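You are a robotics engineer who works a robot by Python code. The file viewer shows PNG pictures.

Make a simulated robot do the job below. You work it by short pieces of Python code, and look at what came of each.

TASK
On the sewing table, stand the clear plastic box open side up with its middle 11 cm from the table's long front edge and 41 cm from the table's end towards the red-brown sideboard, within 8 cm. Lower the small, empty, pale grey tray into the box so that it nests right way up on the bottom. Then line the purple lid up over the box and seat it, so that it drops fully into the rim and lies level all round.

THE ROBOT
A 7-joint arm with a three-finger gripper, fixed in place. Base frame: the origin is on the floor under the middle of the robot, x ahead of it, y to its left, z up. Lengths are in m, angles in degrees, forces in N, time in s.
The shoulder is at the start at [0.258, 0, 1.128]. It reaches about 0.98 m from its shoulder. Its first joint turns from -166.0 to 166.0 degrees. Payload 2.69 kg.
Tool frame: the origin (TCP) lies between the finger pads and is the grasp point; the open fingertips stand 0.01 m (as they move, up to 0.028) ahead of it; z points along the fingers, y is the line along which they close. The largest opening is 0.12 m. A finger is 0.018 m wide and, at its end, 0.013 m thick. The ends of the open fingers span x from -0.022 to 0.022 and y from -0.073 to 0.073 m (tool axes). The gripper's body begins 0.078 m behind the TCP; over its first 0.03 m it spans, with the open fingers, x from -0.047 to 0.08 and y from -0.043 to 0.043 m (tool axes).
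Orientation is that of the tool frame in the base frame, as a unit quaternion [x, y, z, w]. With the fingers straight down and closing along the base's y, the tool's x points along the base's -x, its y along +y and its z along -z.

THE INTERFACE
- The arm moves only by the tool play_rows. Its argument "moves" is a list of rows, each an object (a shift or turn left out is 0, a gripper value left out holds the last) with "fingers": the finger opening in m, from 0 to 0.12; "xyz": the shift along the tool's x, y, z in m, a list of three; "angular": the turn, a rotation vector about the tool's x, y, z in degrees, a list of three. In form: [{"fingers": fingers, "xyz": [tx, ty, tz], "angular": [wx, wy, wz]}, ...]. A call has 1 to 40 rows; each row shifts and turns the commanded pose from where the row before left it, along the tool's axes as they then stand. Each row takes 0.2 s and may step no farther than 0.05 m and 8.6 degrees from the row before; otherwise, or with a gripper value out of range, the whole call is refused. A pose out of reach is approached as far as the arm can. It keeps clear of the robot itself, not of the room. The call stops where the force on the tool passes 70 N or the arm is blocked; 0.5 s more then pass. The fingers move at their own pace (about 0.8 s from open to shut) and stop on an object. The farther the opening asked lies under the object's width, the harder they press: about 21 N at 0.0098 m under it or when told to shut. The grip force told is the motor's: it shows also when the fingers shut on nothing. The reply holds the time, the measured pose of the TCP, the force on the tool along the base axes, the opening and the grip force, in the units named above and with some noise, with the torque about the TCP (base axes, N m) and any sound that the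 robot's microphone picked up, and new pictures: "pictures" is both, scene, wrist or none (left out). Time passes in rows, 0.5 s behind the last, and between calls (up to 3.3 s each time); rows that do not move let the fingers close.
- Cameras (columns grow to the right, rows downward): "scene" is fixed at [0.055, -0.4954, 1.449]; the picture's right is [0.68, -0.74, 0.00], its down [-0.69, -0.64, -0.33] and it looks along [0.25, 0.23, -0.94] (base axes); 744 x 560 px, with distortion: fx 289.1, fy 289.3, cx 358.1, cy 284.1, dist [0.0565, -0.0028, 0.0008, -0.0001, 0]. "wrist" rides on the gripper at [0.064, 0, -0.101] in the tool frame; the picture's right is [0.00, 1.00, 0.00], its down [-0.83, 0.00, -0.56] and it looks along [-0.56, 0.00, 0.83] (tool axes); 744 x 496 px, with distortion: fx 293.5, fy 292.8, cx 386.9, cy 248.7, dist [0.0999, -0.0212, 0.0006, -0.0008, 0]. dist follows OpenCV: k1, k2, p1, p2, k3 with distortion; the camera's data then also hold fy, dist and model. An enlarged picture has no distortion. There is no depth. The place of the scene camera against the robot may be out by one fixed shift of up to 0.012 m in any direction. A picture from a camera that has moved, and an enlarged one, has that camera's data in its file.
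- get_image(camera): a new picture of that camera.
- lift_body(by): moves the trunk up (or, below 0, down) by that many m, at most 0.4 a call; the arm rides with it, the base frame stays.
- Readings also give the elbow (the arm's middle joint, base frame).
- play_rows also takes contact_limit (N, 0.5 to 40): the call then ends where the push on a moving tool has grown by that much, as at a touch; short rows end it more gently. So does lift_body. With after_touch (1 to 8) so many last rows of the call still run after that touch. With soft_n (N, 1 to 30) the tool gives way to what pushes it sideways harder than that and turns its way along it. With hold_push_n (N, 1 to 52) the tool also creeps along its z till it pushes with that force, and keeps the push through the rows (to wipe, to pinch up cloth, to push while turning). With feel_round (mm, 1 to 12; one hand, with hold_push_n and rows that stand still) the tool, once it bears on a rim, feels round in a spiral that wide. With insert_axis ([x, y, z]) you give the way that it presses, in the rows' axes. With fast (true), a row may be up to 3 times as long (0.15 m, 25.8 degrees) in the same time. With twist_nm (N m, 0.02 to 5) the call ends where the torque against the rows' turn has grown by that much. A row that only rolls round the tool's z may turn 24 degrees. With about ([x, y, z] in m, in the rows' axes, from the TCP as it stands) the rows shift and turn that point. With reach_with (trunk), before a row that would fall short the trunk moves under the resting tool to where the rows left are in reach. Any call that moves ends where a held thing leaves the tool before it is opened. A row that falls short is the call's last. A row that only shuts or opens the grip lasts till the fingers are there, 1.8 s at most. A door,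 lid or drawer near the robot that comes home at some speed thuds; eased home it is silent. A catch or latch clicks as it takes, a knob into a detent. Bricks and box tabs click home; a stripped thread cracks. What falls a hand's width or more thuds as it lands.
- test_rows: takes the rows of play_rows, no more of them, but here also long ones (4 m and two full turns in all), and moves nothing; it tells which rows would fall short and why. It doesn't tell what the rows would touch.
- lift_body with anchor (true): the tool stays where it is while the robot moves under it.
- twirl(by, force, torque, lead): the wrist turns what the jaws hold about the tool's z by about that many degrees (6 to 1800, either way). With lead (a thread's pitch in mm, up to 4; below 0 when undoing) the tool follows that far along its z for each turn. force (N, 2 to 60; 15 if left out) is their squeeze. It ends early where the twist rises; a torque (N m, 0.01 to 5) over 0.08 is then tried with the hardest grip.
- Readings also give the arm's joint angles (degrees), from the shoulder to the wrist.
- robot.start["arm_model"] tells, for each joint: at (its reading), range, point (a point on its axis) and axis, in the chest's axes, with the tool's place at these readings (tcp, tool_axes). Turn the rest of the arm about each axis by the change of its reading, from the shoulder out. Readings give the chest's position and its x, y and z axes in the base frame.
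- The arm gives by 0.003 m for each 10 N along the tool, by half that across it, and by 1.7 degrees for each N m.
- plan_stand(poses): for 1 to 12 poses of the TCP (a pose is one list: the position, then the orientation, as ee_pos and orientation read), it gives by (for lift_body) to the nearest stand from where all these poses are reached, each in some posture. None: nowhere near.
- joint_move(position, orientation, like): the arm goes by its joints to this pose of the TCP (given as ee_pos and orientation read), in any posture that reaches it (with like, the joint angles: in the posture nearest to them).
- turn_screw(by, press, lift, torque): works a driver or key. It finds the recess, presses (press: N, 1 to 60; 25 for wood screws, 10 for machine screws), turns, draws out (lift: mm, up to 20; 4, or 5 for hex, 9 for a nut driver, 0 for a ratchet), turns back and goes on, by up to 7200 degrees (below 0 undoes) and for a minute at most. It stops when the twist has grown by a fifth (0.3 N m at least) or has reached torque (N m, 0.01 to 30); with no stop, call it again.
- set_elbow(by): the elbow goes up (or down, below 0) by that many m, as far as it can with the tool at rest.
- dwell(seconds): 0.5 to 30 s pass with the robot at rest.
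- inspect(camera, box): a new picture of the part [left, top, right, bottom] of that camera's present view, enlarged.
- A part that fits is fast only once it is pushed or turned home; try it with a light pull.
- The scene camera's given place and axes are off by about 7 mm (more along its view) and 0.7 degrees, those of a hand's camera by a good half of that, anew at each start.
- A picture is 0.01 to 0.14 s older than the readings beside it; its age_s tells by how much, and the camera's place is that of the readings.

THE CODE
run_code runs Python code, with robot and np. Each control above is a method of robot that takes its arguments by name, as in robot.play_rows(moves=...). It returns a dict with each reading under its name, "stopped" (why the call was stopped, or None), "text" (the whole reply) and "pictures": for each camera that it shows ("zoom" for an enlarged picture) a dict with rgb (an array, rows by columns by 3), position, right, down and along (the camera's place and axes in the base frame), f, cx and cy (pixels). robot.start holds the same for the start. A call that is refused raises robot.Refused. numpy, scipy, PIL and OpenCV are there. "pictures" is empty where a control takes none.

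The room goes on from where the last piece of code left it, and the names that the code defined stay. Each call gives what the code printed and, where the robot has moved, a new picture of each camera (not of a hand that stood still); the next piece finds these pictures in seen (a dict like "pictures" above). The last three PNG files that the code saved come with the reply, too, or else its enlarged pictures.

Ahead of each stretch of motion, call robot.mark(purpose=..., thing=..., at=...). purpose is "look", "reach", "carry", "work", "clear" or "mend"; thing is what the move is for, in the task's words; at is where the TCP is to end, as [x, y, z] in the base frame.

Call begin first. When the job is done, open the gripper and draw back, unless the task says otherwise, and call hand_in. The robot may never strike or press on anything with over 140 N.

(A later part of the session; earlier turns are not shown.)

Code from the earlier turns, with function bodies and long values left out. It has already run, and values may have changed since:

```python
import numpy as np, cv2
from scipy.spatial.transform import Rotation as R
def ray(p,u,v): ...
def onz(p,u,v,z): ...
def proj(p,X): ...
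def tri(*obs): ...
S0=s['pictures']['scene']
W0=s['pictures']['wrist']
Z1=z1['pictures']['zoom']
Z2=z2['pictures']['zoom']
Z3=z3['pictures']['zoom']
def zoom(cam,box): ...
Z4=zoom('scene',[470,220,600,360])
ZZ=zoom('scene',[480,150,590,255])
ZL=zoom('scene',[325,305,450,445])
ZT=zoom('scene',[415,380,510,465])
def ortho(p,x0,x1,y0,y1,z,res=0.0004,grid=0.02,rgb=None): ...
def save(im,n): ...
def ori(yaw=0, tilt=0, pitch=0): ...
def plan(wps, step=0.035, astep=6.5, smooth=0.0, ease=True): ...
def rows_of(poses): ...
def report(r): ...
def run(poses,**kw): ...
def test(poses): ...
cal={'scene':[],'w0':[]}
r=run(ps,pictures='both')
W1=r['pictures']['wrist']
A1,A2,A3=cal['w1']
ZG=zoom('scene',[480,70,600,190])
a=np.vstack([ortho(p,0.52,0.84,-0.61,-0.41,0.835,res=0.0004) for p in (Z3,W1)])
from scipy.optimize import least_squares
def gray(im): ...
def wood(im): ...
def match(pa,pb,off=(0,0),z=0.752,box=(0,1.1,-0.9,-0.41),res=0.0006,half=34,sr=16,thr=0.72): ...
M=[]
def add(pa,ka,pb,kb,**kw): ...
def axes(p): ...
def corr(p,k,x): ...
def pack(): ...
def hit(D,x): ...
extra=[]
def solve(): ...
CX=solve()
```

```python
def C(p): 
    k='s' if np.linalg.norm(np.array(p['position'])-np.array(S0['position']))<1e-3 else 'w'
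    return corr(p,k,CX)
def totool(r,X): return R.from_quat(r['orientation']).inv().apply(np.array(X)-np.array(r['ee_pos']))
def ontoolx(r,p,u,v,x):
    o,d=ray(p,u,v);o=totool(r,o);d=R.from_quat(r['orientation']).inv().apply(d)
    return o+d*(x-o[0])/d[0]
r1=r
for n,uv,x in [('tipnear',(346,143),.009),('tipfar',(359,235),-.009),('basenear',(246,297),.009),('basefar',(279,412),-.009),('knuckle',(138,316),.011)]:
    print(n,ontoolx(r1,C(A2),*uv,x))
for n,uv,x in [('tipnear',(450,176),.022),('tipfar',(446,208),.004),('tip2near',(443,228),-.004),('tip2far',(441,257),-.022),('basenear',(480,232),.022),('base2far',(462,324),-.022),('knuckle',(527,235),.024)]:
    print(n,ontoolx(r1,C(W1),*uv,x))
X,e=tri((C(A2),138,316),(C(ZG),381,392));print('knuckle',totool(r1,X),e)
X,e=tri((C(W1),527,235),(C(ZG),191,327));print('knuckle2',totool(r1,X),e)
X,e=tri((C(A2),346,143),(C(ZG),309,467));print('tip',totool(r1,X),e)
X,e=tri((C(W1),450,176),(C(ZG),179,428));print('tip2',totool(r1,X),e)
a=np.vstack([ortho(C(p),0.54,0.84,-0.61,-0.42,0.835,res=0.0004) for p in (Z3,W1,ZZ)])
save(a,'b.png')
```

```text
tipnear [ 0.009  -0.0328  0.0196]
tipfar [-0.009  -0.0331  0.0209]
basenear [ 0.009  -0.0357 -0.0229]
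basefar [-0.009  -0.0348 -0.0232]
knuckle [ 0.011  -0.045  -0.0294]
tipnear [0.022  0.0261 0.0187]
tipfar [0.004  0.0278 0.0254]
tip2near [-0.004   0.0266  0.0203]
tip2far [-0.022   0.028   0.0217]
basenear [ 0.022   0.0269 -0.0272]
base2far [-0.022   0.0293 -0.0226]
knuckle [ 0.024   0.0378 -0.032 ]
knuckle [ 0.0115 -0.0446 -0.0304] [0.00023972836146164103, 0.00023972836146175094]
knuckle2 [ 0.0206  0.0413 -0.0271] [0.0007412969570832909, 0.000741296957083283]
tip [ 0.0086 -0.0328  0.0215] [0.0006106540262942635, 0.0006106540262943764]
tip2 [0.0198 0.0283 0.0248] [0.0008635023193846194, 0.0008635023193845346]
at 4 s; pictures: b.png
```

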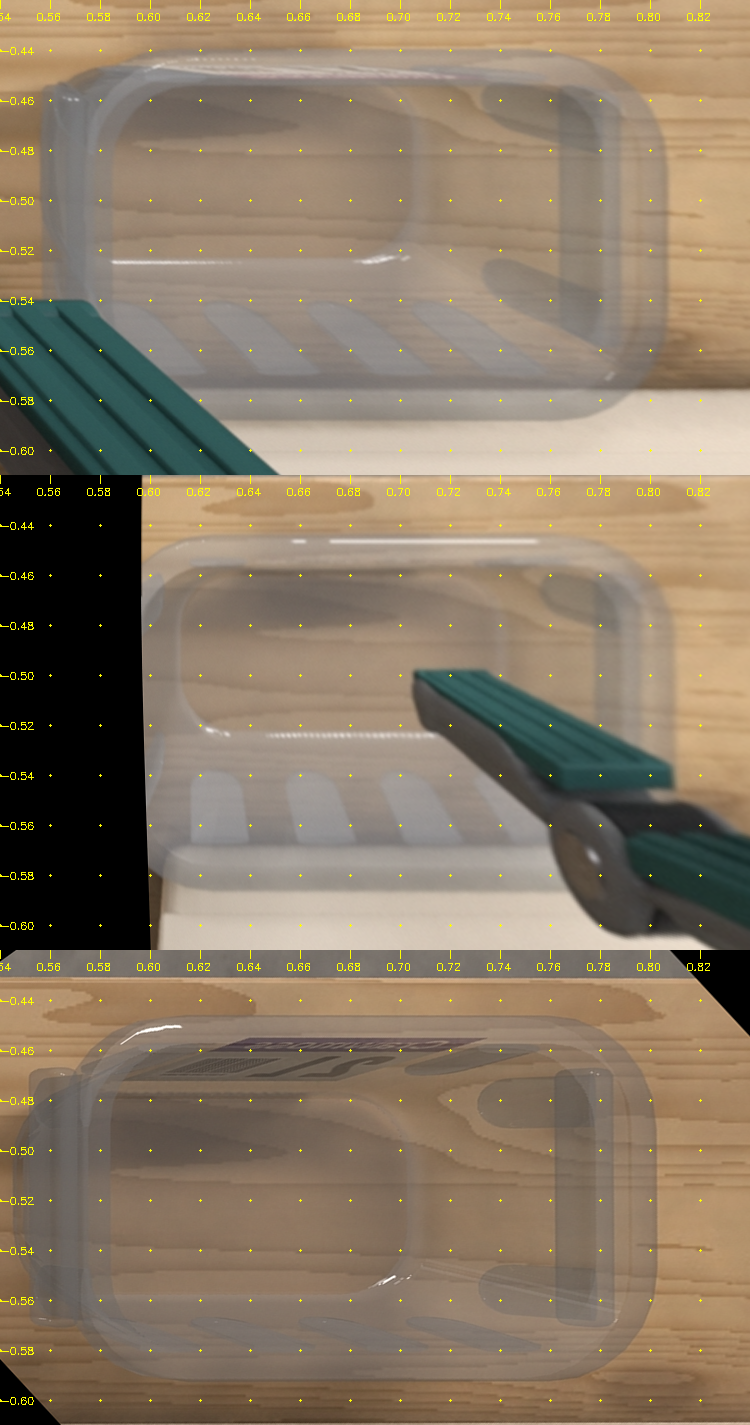

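```python
def fing(x):
    a=corr(A2,'w',x);w=corr(W1,'w',x);g=corr(ZG,'s',x)
    t1=ontoolx(r1,a,346,143,.009);t2=ontoolx(r1,a,359,235,-.009)
    f1=ontoolx(r1,w,450,176,.022);f2=ontoolx(r1,w,441,257,-.022)
    k1=ontoolx(r1,a,138,316,.011);k2=ontoolx(r1,w,527,235,.024)
    out=[(t1[1]+t2[1]+f1[1]+f2[1])/4/.0005,(t1[2]-f1[2])/.002,(t2[2]-f2[2])/.002,(t1[1]-t2[1]+f1[1]-f2[1])/.001]
    for (p,u,v),(u2,v2) in [((a,138,316),(381,392)),((a,346,143),(309,467)),((w,527,235),(191,327))]:
        out.append(tri((p,u,v),(g,u2,v2))[1][0]/.001)
    return np.array(out)
extra=[fing]
CX=solve();print(fing(CX))
zt=CX[12]
a=np.vstack([ortho(C(p),0.54,0.84,-0.61,-0.42,0.83,res=0.0004) for p in (Z3,W1,ZZ)])
save(a,'b.png')
```

```text
192 x [ 0.013  -0.0053 -0.0013  0.1748  0.1376 -0.1677  0.0036 -0.0034 -0.0006
 -0.1074  0.1651 -0.3934  0.7539] median err mm [0.3212 0.1038]
sd [0.0024 0.0027 0.0045 0.2208 0.1614 0.1191 0.0006 0.0023 0.0026 0.0794
 0.116  0.1694 0.0038]
[-0.1585 -0.0122 -0.1907 -1.2906  0.2708  0.4967  0.5501]
at 4 s; pictures: b.png
```

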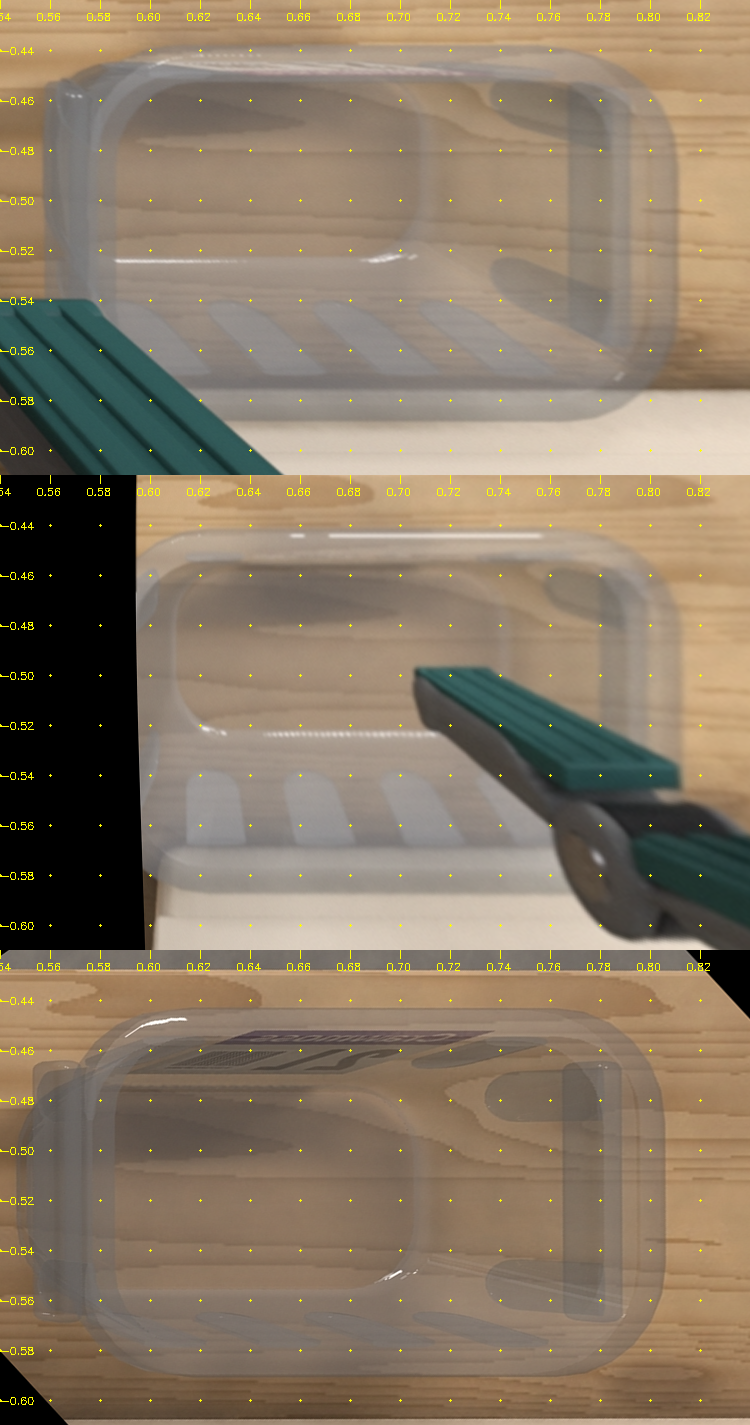

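```python
Qb=ori(0,10)
robot.mark(purpose='reach',thing='clear plastic box',at=[0.692,-0.45,0.823])
ps=plan([([0.692,-0.443,0.865],Qb,0.05),([0.692,-0.4502,0.823],Qb,0.04)],step=0.025,smooth=0.8)
ps+= [(ps[-1][0],Qb,0.0)]
r=run(ps,pictures='both')
zoom('scene',[470,120,600,260]);
```

```text
err mm [-0.1 -0.4  0.5] deg [-0.6689 -0.1441 -0.3324]
{'stopped': None, 'clock': 6.2, 'ee_pos': [0.6919, -0.4506, 0.8235], 'ft_force': [-0.9, -1.0, 0.5], 'moment': [-0.23, -0.16, -0.1], 'finger_gap': 0.0153, 'gripper_force': 21.2, 'joint angles': [35.5, 57.7, -12.2, 85.2, 4.7, 30.5, -45.0]}
at 6 s; pictures: scene, wrist, 031_zoom.png
```

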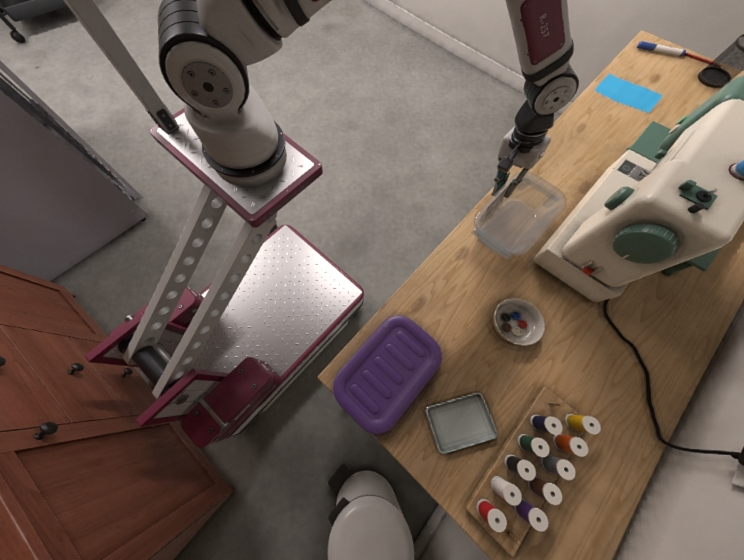

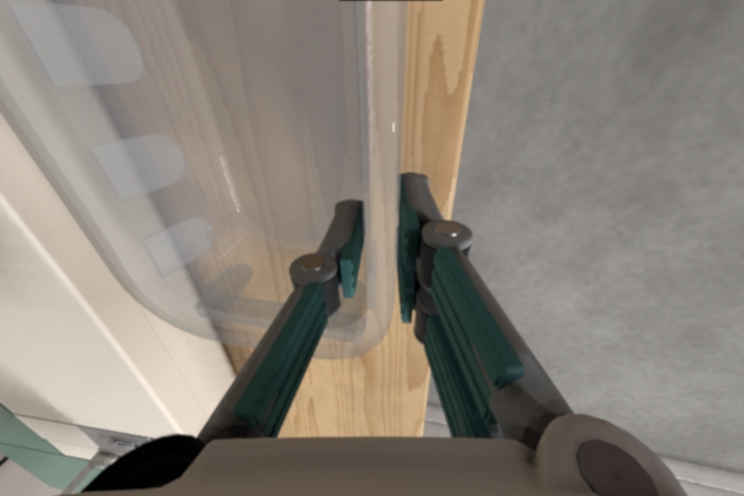

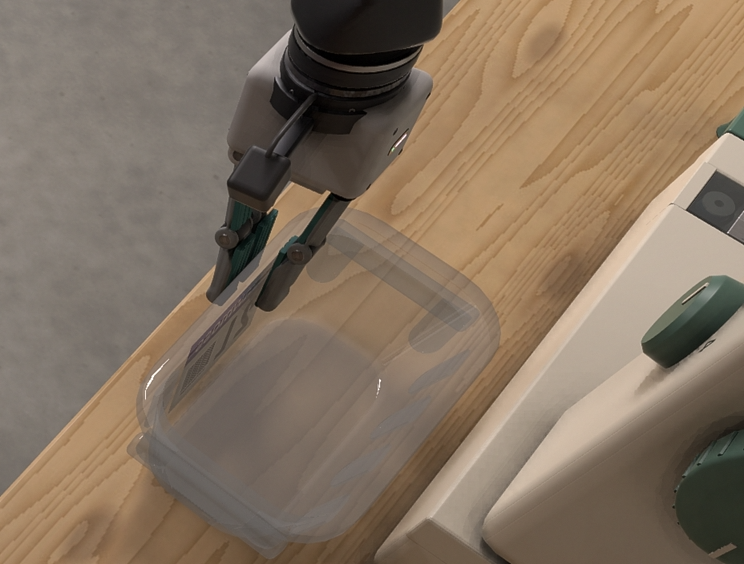

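```python
r2=r;W2=r['pictures']['wrist']
ZB=zoom('scene',[460,160,580,275])
a=np.vstack([ortho(C(p),0.50,0.84,-0.61,-0.42,0.83,res=0.0004) for p in (ZZ,ZB,W2)])
save(a,'b.png');save(ZB['rgb'],'a.png')
print(r['text'])
```

```text
clock: 6.2
ee_pos: [0.6919, -0.4506, 0.8235]
orientation: [0.003, 0.996, -0.093, 0.001]
ft_force: [-0.9, -1.0, 0.5]
moment: [-0.23, -0.16, -0.1]
finger_gap: 0.0153
gripper_force: 21.2
joint angles: [35.5, 57.7, -12.2, 85.2, 4.7, 30.5, -45.0]
elbow: [0.5396, -0.2145, 1.3103]
joints allow a turn about the tool's z of: [260.0, -170.0]
trunk travel left (down, up): [-0.425, 0.161]
chest position: [0.2583, -0.0003, 1.1254]
chest axes: [[1.0, -0.0001, -0.0008], [0.0001, 1.0, 0.0006], [0.0008, -0.0006, 1.0]]
at 6 s; pictures: b.png, a.png
```

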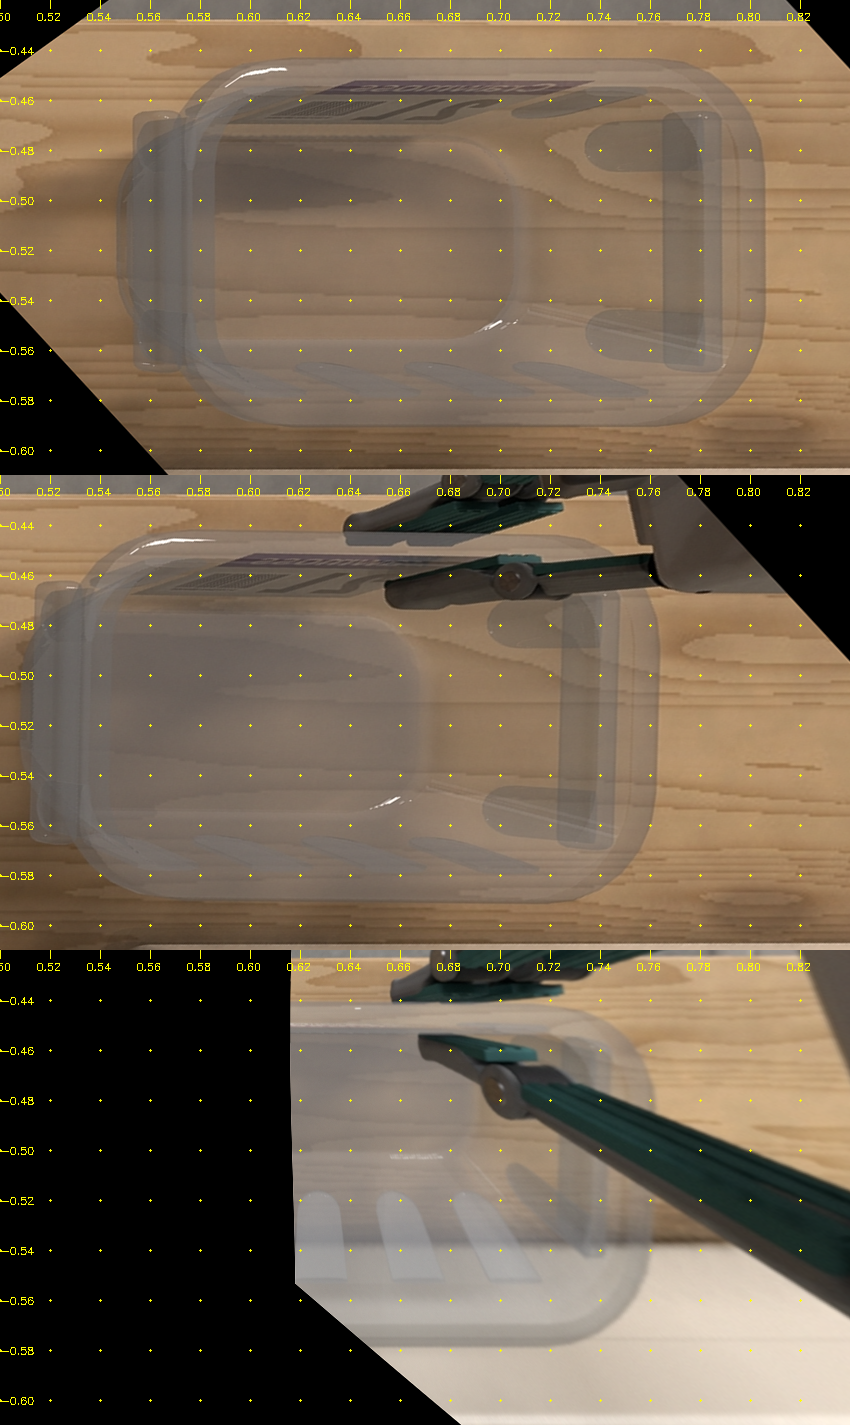

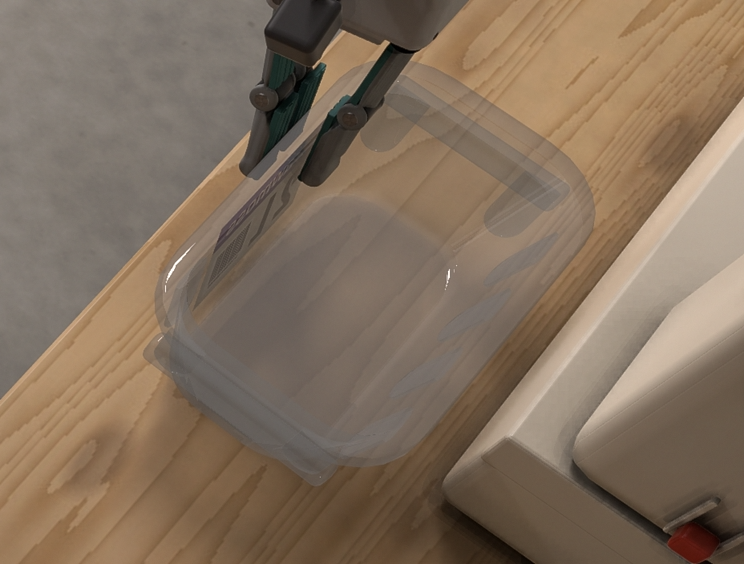

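```python
print('corner',onz(C(Z2),55,269,zt),'end',onz(C(Z2),342,563,zt),'front',onz(C(Z1),0,443,zt),onz(C(Z2),303,0,zt))
print('bowl',[onz(C(Z4),*uv,zt+.03) for uv in [(313,408),(216,400),(240,335)]])
robot.mark(purpose='carry',thing='clear plastic box',at=[0.474,-0.461,0.823])
ps=plan([([0.68,-0.4502,0.855],Qb,0.0)],step=0.015)
r=run(ps,pictures='both')
ZB=zoom('scene',[450,150,580,275])
```

```text
corner [ 0.0244 -0.4186  0.7539] end [ 0.0224 -0.6788  0.7539] front [ 0.5216 -0.4173  0.7539] [ 0.2912 -0.4185  0.7539]
bowl [array([ 0.4287, -0.6761,  0.7839]), array([ 0.3947, -0.6322,  0.7839]), array([ 0.4371, -0.6207,  0.7839])]
err mm [-1.9 -1.   2.2] deg [ 0.2442 -0.1242 -0.1042]
{'stopped': None, 'clock': 7.5, 'ee_pos': [0.6781, -0.4512, 0.8572], 'ft_force': [-0.5, 0.3, -1.5], 'moment': [0.14, -0.07, -0.03], 'finger_gap': 0.0149, 'gripper_force': 20.4, 'joint angles': [36.6, 53.4, -11.8, 87.7, 4.3, 32.7, -46.5]}
at 8 s; pictures: scene, wrist, 035_zoom.png
```

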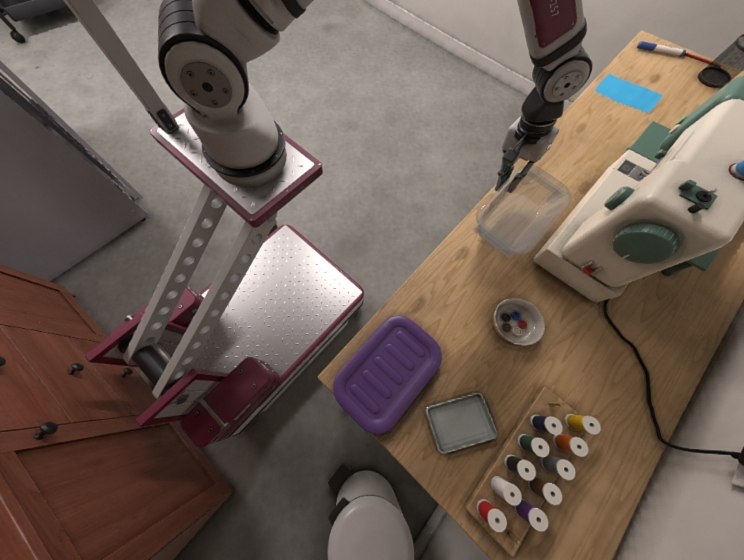

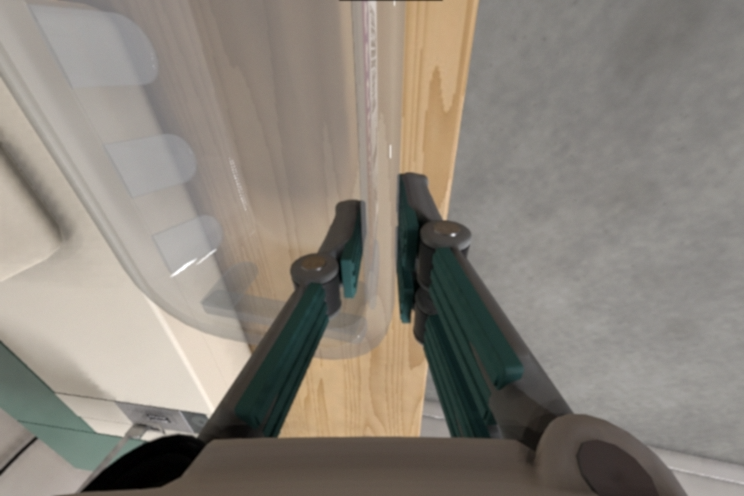

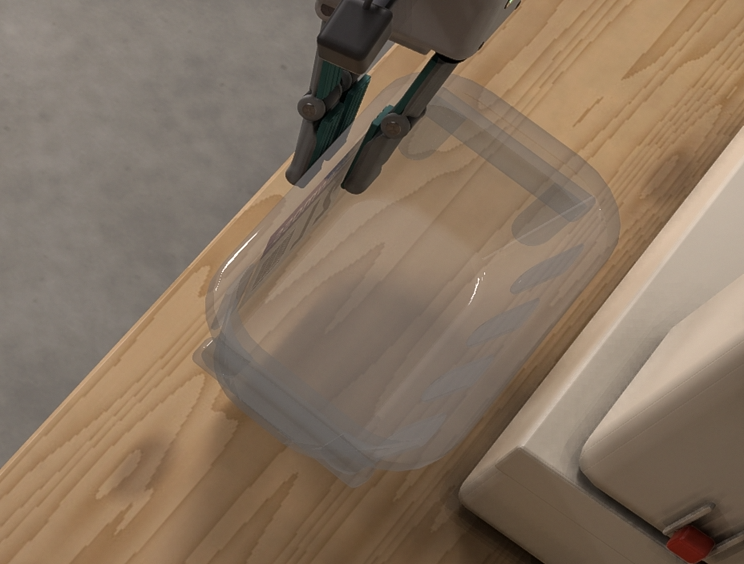

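```python
r3=r;W3=r['pictures']['wrist']
a=np.vstack([ortho(C(p),0.50,0.84,-0.61,-0.42,z,res=0.0004) for p,z in ((W2,0.823),(W3,0.857),(ZB,0.857))])
save(a,'b.png')
```

```text
at 8 s; pictures: b.png
```

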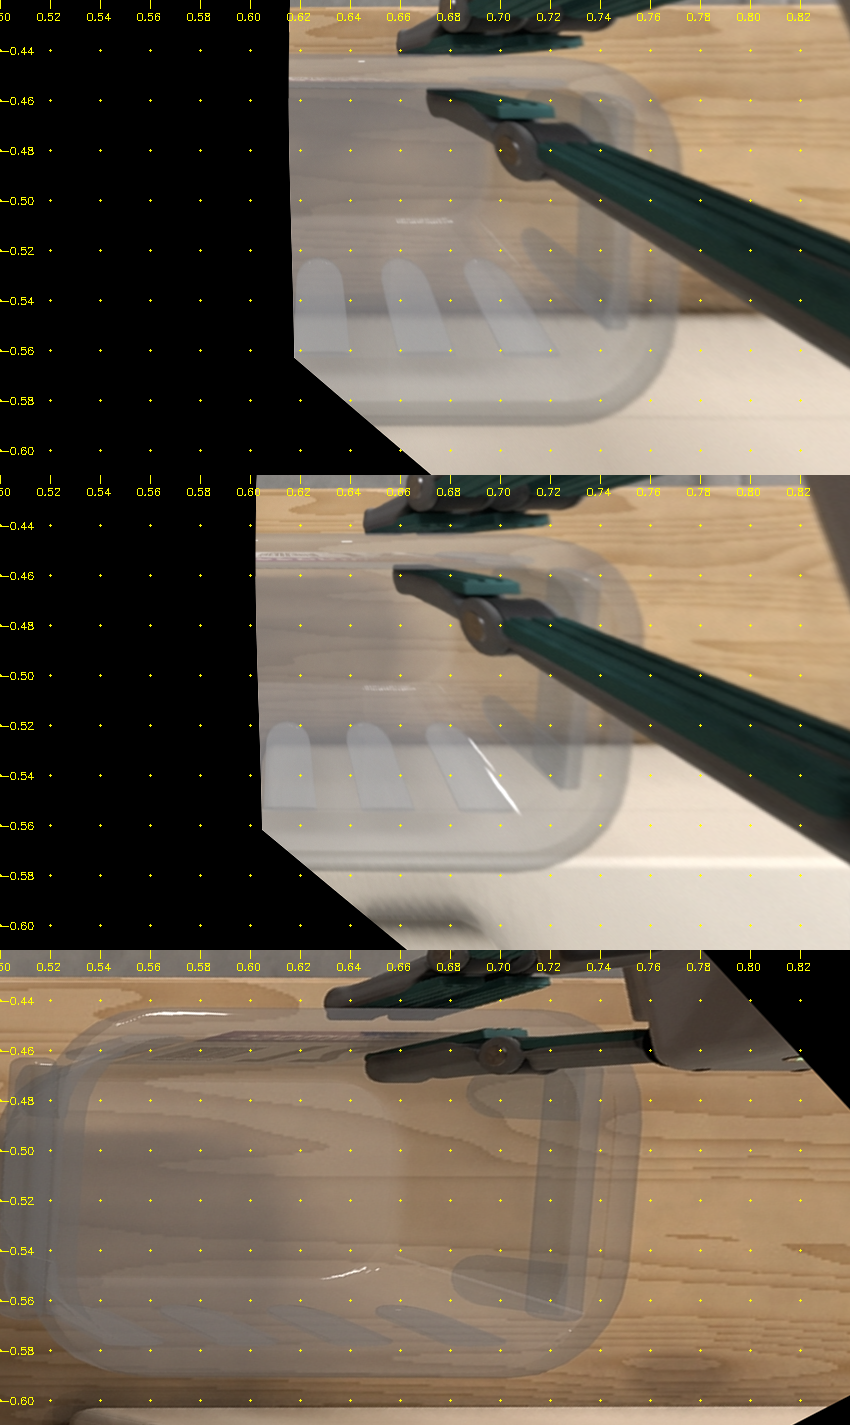

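```python
Qb2=ori(0,12.5)
robot.mark(purpose='carry',thing='clear plastic box',at=[0.471,-0.460,0.823])
ps=plan([([0.49,-0.459,0.855],Qb2,0.0),([0.471,-0.460,0.833],Qb2,0.0)],step=0.03,smooth=0.8)
r=run(ps,pictures='none')
ps=plan([([0.471,-0.460,0.820],Qb2,0.0)],step=0.003,ease=False)
r=run(ps,contact_limit=2.5,pictures='both')
ZB=zoom('scene',[400,200,540,335])
```

```text
err mm [-0.3 -1.2 -0. ] deg [ 0.0981 -0.1015  0.1264]
{'stopped': None, 'clock': 10.0, 'ee_pos': [0.4707, -0.4612, 0.833], 'ft_force': [0.0, -0.2, -1.5], 'moment': [0.14, -0.1, 0.01], 'finger_gap': 0.0149, 'gripper_force': 20.7, 'joint angles': [56.2, 45.4, -8.0, 114.8, -0.9, 9.1, -60.4]}
err mm [ 0.  -0.6  5.2] deg [ 0.0981 -0.1015  0.1264]
{'stopped': "stopped in row 5: the force on the tool changed by as much as was asked; the commanded pose now lies on the row's line, as far along as the tool got", 'clock': 11.4, 'ee_pos': [0.471, -0.4606, 0.8252], 'ft_force': [0.4, -0.2, -1.4], 'moment': [0.13, -0.07, 0.02], 'finger_gap': 0.0149, 'gripper_force': 21.0, 'joint angles': [56.2, 46.3, -7.9, 114.7, -0.9, 8.3, -60.2]}
  > stopped in row 5: the force on the tool changed by as much as was asked; the commanded pose now lies on the row's line, as far along as the tool got
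at 11 s; pictures: scene, wrist, 039_zoom.png
```

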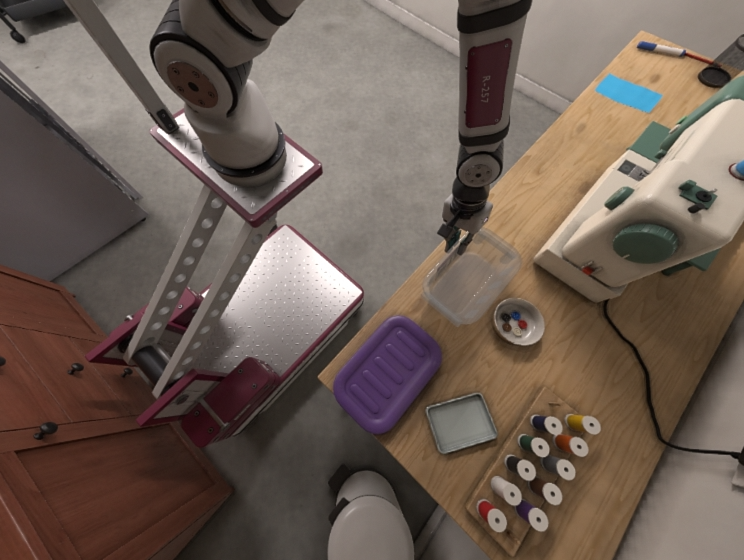

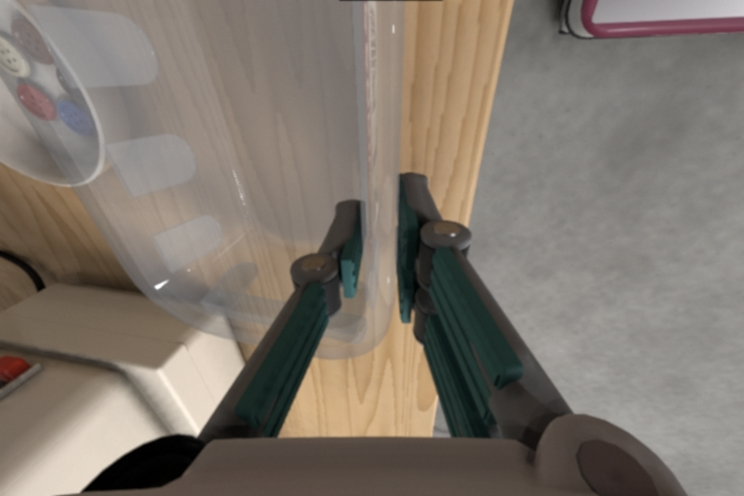

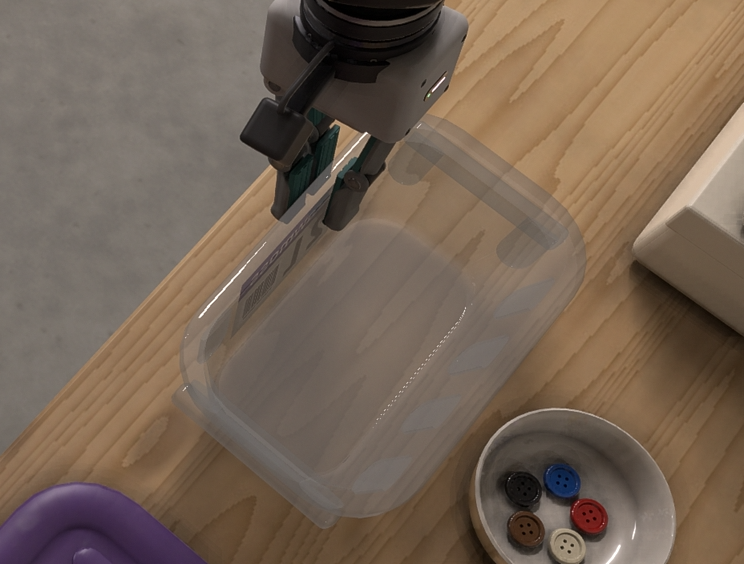

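```python
p0=np.array([0.471,-0.4603,0.8238])
robot.mark(purpose='clear',thing='clear plastic box',at=[0.471,-0.448,0.88])
ps=[(p0,Qb2,0.0),(p0,Qb2,0.036)]
r=run(ps,pictures='none')
robot.mark(purpose='reach',thing='pale grey tray',at=[0.22,-0.738,0.785])
ps=plan([([0.471,-0.448,0.88],Qb2,0.04),([0.44,-0.46,0.91],ori(-22,8),0.04),([0.33,-0.53,0.92],ori(-100,0),0.04)],step=0.03,astep=7.8,smooth=0.8)
test(ps)
r=run(ps,pictures='both')
r4=r;W4=r['pictures']['wrist'];S4=r['pictures']['scene']
ZB4=zoom('scene',[400,200,540,335])
```

```text
err mm [ 0.1 -0.5  0.7] deg [-0.2436  0.2403  0.0889]
{'stopped': None, 'clock': 12.1, 'ee_pos': [0.4711, -0.4608, 0.8245], 'ft_force': [0.2, -0.4, -0.3], 'moment': [-0.01, -0.01, -0.01], 'finger_gap': 0.0366, 'gripper_force': 0.0, 'joint angles': [55.3, 46.5, -8.7, 114.7, -0.9, 8.1, -59.9]}
every row is in reach
err mm [0.8 2.5 0.1] deg [-0.      0.      0.1834]
{'stopped': None, 'clock': 16.4, 'ee_pos': [0.3308, -0.5275, 0.9201], 'ft_force': [1.0, 0.4, -1.1], 'moment': [0.0, 0.0, 0.02], 'finger_gap': 0.0404, 'gripper_force': 0.1, 'joint angles': [62.0, 43.7, -28.4, 100.6, 28.8, 43.0, -5.4]}
at 16 s; pictures: scene, wrist, 044_zoom.png
```

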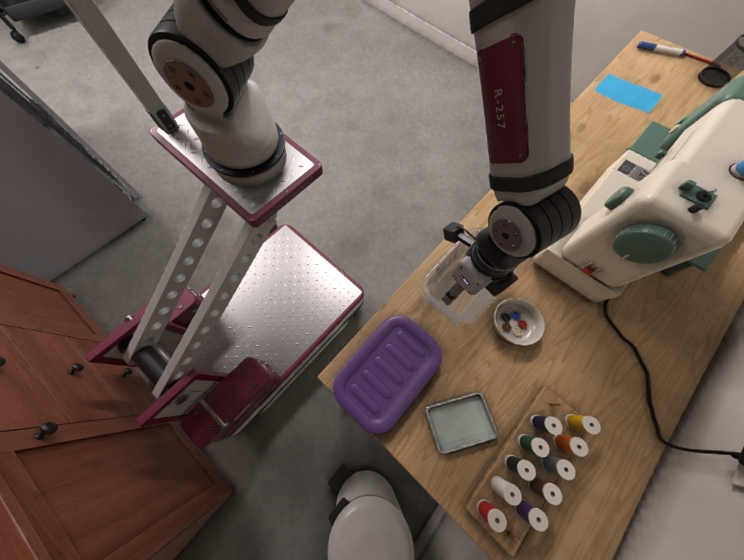

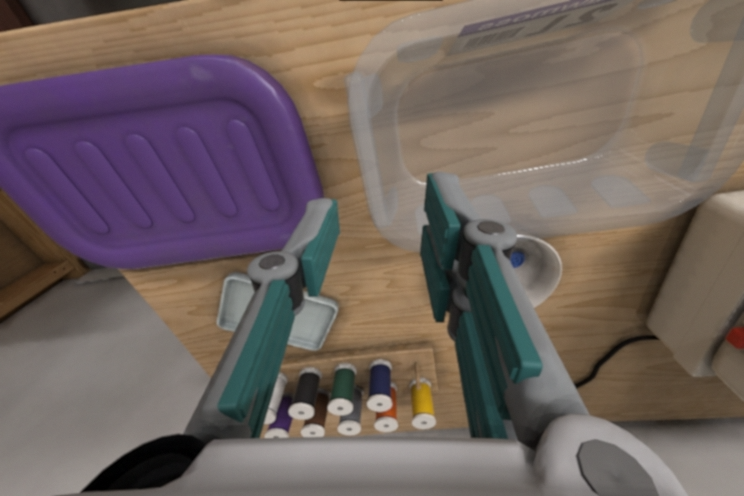

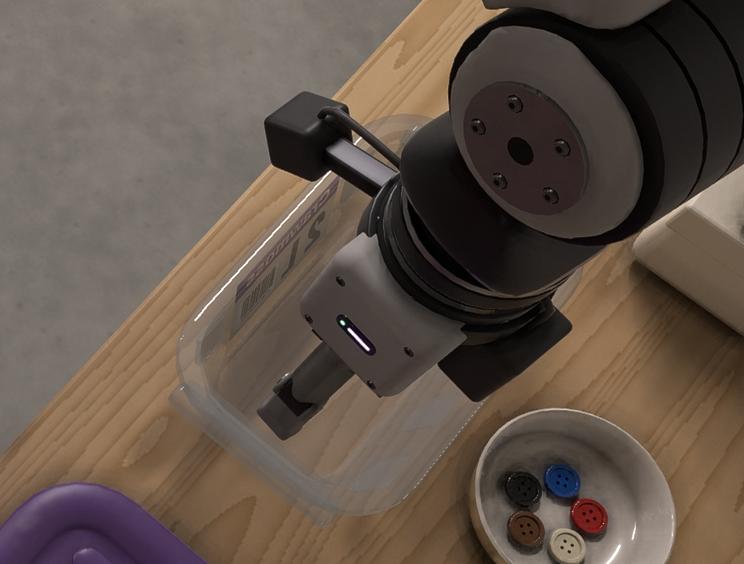

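```python
L4=zoom('wrist',[0,40,340,280]);L4b=zoom('wrist',[170,45,340,200]);T4=zoom('wrist',[205,255,355,365])
B4=zoom('wrist',[335,0,744,270]);B4b=zoom('wrist',[335,10,520,200])
cal['w4']=[zoom('wrist',b) for b in [[150,0,400,100],[290,60,440,360],[520,200,700,400],[110,250,260,380]]]
save(L4['rgb'],'a.png');save(L4b['rgb'],'b.png');save(B4['rgb'],'c.png')
for w in cal['w4']:
    print([add(w,'w',sc,'s',off=(-0.015,0.006),half=26) for sc in cal['scene'][:5]])
CX=solve();zt=CX[12]
```

```text
[0, 0, 0, 0, 0]
[0, 0, 0, 18, 4]
[0, 0, 0, 0, 0]
[0, 0, 0, 7, 0]
221 x [ 0.0136 -0.0038 -0.0054  0.0762  0.0759 -0.262   0.0034 -0.0034 -0.001
 -0.0348  0.1225 -0.4969  0.7509] median err mm [0.3406 0.1342]
sd [0.0018 0.0018 0.0035 0.1197 0.1443 0.0829 0.0005 0.0016 0.0024 0.0467
 0.0667 0.0743 0.0034]
at 16 s; pictures: a.png, b.png, c.png
```

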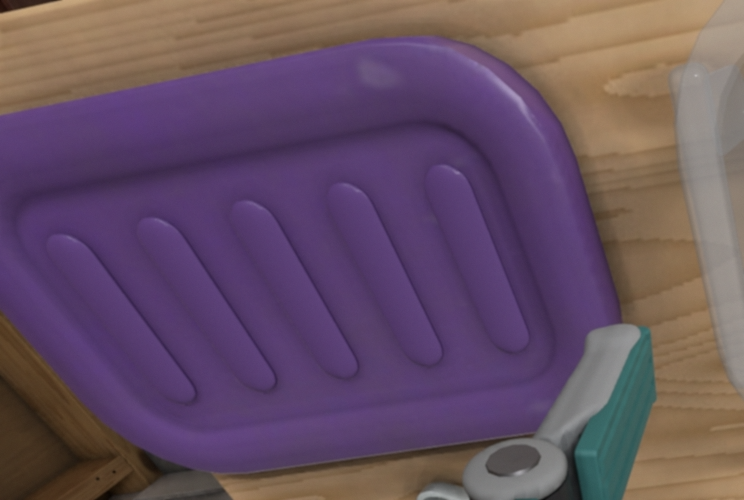

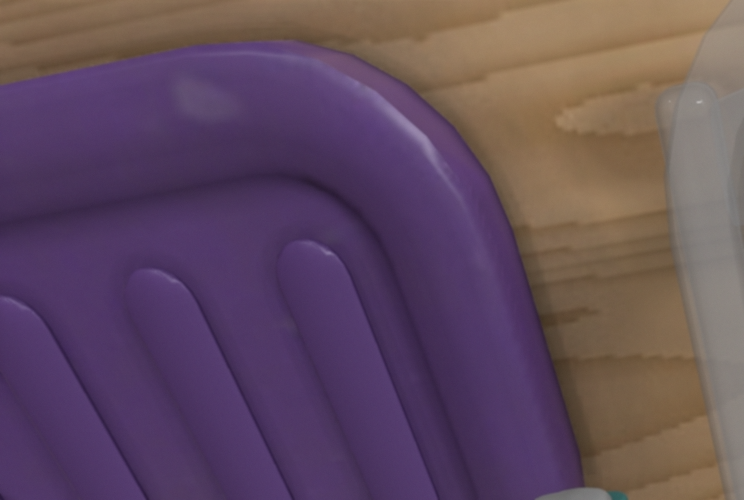

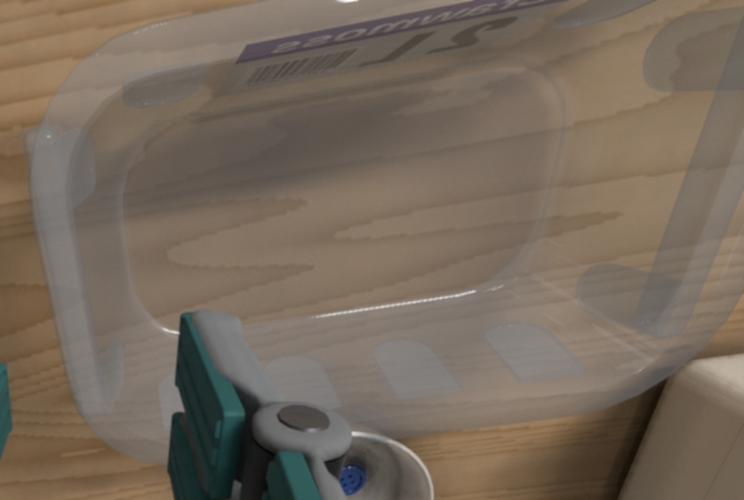

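```python
def enh(im,g=2.2,m=None):
    x=im.astype('f4').mean(2); m=np.median(x) if m is None else m
    o=np.clip((x-m)*g+120,0,255).astype('u1'); return np.dstack([o]*3)
a=np.vstack([ortho(C(p),0.0,0.30,-0.625,-0.43,0.765,res=0.00035,rgb=enh(p['rgb'],3,70)) for p in (ZL,L4)])
save(a,'a.png')
a=np.vstack([ortho(C(p),0.07,0.27,-0.79,-0.62,0.77,res=0.0003) for p in (ZT,T4)])
save(a,'b.png')
a=np.vstack([ortho(C(p),0.29,0.57,-0.62,-0.43,z,res=0.0004) for p,z in ((B4,0.823),(B4,0.755),(ZB4,0.823))])
save(a,'c.png')
```

```text
at 16 s; pictures: a.png, b.png, c.png
```

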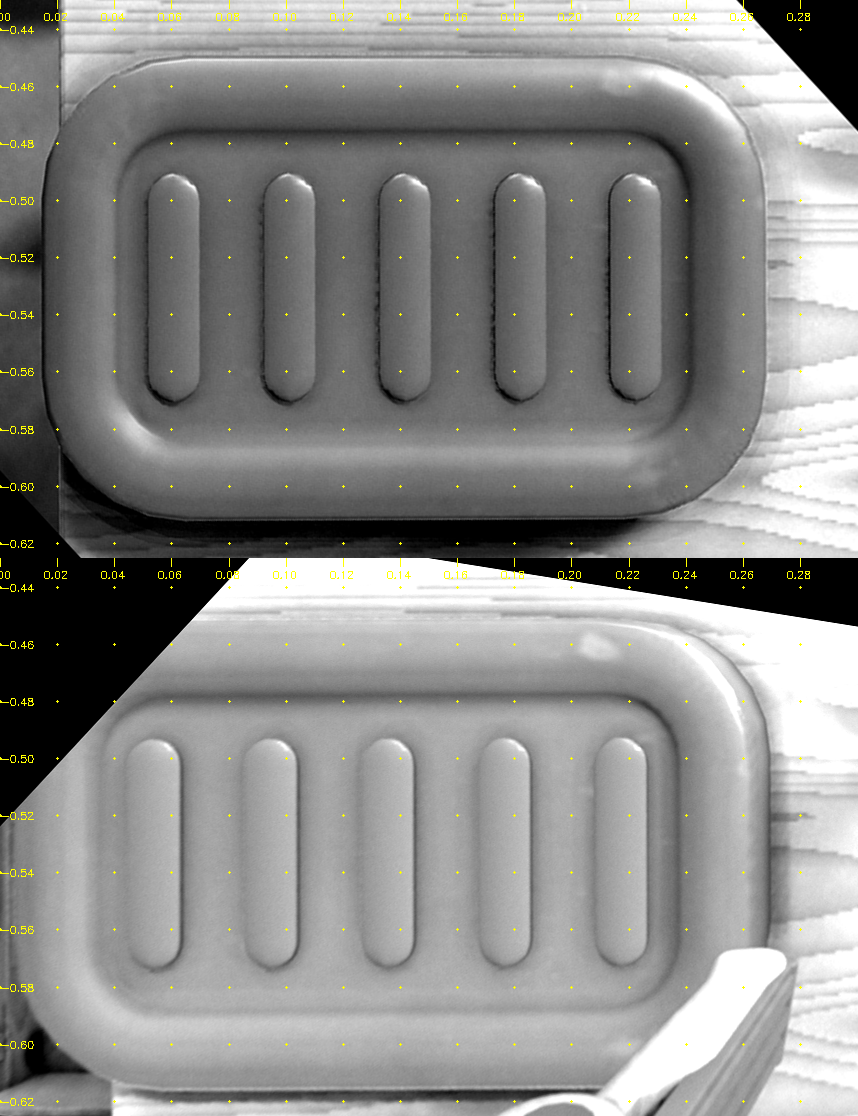

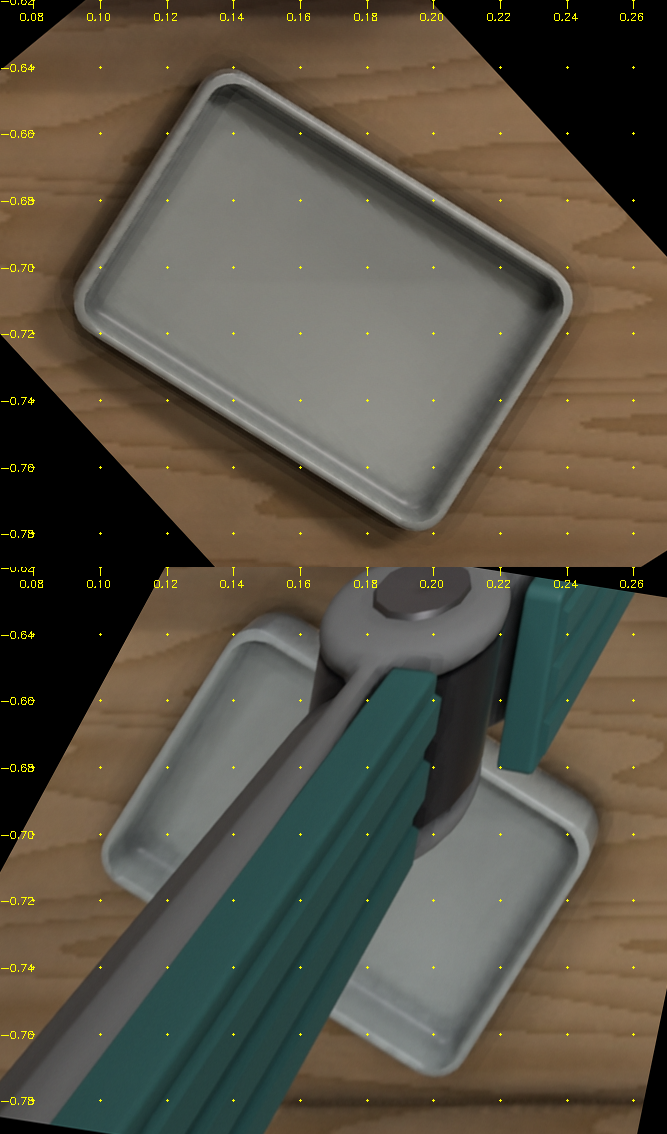

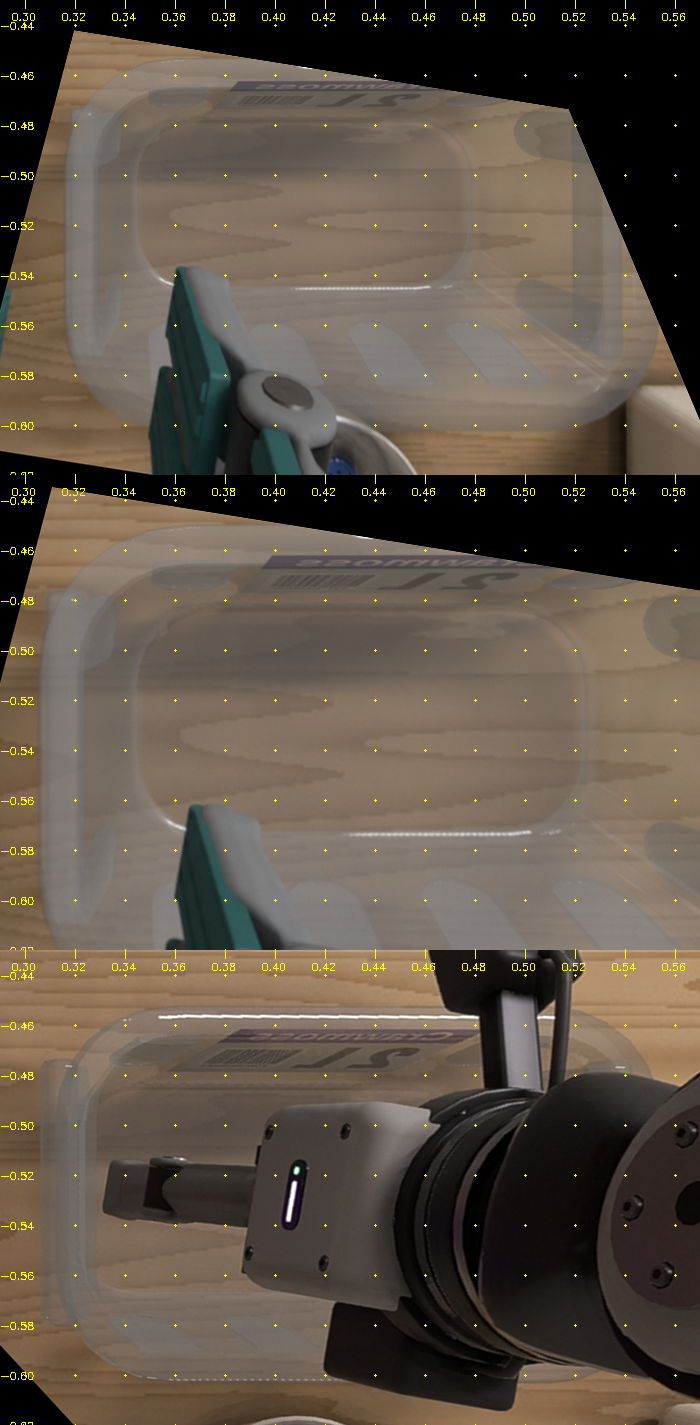

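```python
Qt=ori(-122.4,0)
robot.mark(purpose='reach',thing='pale grey tray',at=[0.222,-0.746,0.782])
ps=plan([([0.222,-0.746,0.83],Qt,0.036)],step=0.035)
r=run(ps,pictures='both')
r5=r;W5=r['pictures']['wrist'];S5=r['pictures']['scene']
T5=zoom('wrist',[110,0,470,260])
```

```text
err mm [0.4 3.4 1.9] deg [-0.1556  0.0452 -0.1139]
{'stopped': None, 'clock': 20.4, 'ee_pos': [0.2224, -0.7426, 0.8319], 'ft_force': [0.1, -0.7, -0.2], 'moment': [0.0, 0.0, 0.02], 'finger_gap': 0.0368, 'gripper_force': 0.0, 'joint angles': [87.8, 88.8, -50.2, 15.6, 51.1, 81.0, 22.7]}
at 20 s; pictures: scene, wrist, 056_zoom.png
```

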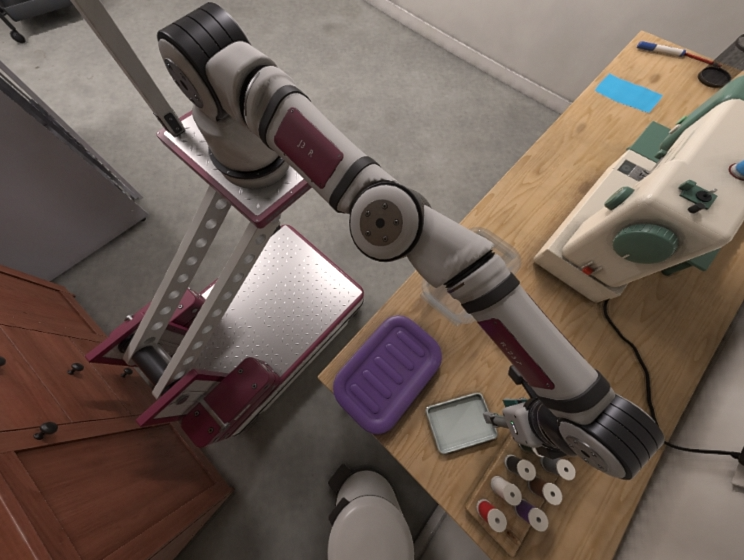

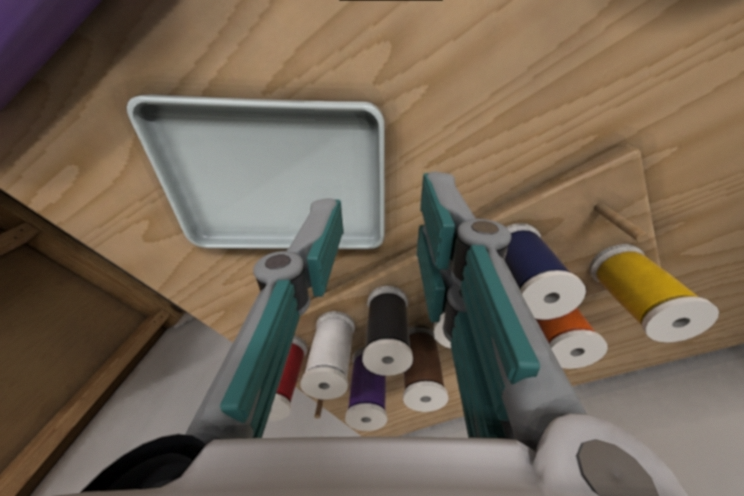

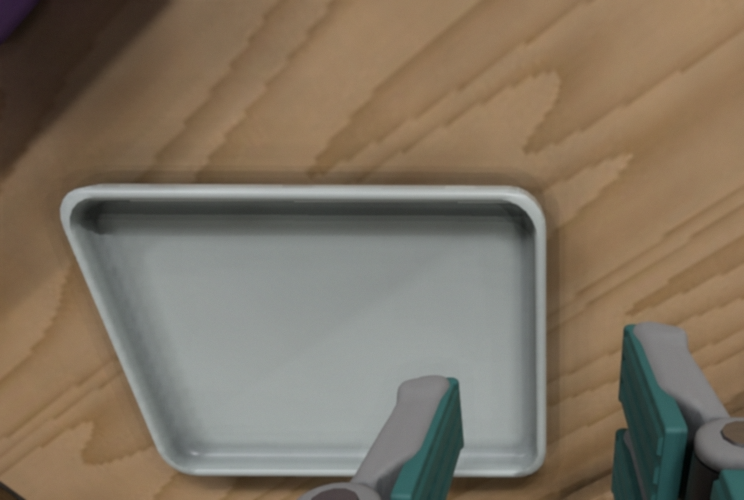

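```python
cal['w5']=[zoom('wrist',b) for b in [[380,0,744,200],[150,0,450,110],[0,60,200,250]]]
for w in cal['w5']:
    print([add(w,'w',sc,'s',off=(-0.013,0.009),half=26) for sc in cal['scene'][1:5]], [add(w,'w',w2,'w',half=26) for w2 in cal['w4']+cal['w0'][:1]+cal['w0'][3:4]])
CX=solve();zt=CX[12]
a=np.vstack([ortho(C(p),0.07,0.27,-0.79,-0.62,0.763,res=0.0003) for p in (ZT,T5)])
save(a,'b.png')
print(robot.plan_stand(poses=[[0.222,-0.746,0.775,*Qt.as_quat()]])['text'])
test([(np.array([0.222,-0.746,0.78]),Qt,0.03)])
print(r5['text'])
```

```text
[0, 0, 9, 11] [0, 9, 0, 0, 0, 0]
[0, 0, 0, 0] [0, 0, 0, 0, 0, 0]
[0, 0, 4, 0] [0, 4, 0, 4, 0, 0]
262 x [ 0.0123 -0.0015  0.0004  0.2185  0.2024 -0.1805  0.0032 -0.0056  0.0006
 -0.1026  0.1013 -0.3535  0.7497] median err mm [0.4801 0.2487]
sd [0.0016 0.0015 0.0026 0.1042 0.1331 0.074  0.0005 0.0013 0.0022 0.0363
 0.0622 0.057  0.0025]
by: None
would fall short: row 1 (row 1: the arm is stretched; short by 0.04 m and 0.0 degrees; no clear posture reaches the last pose from here; it does with the tool turned by [-29.0, -6.0, 0.0] degrees about the base axes; with reach_with the robot looks for a place from which the rows are in reach)
clock: 20.4
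ee_pos: [0.2224, -0.7426, 0.8319]
orientation: [0.877, 0.481, -0.001, 0.001]
ft_force: [0.1, -0.7, -0.2]
moment: [0.0, 0.0, 0.02]
finger_gap: 0.0368
gripper_force: 0.0
joint angles: [87.8, 88.8, -50.2, 15.6, 51.1, 81.0, 22.7]
elbow: [0.2544, -0.3919, 1.0989]
joints allow a turn about the tool's z of: [0.0, 0.0]
trunk travel left (down, up): [-0.413, 0.173]
chest position: [0.2676, -0.0016, 1.1152]
chest axes: [[1.0, 0.0, -0.0005], [0.0, 1.0, 0.0014], [0.0005, -0.0014, 1.0]]
at 20 s; pictures: scene, wrist, b.png
```

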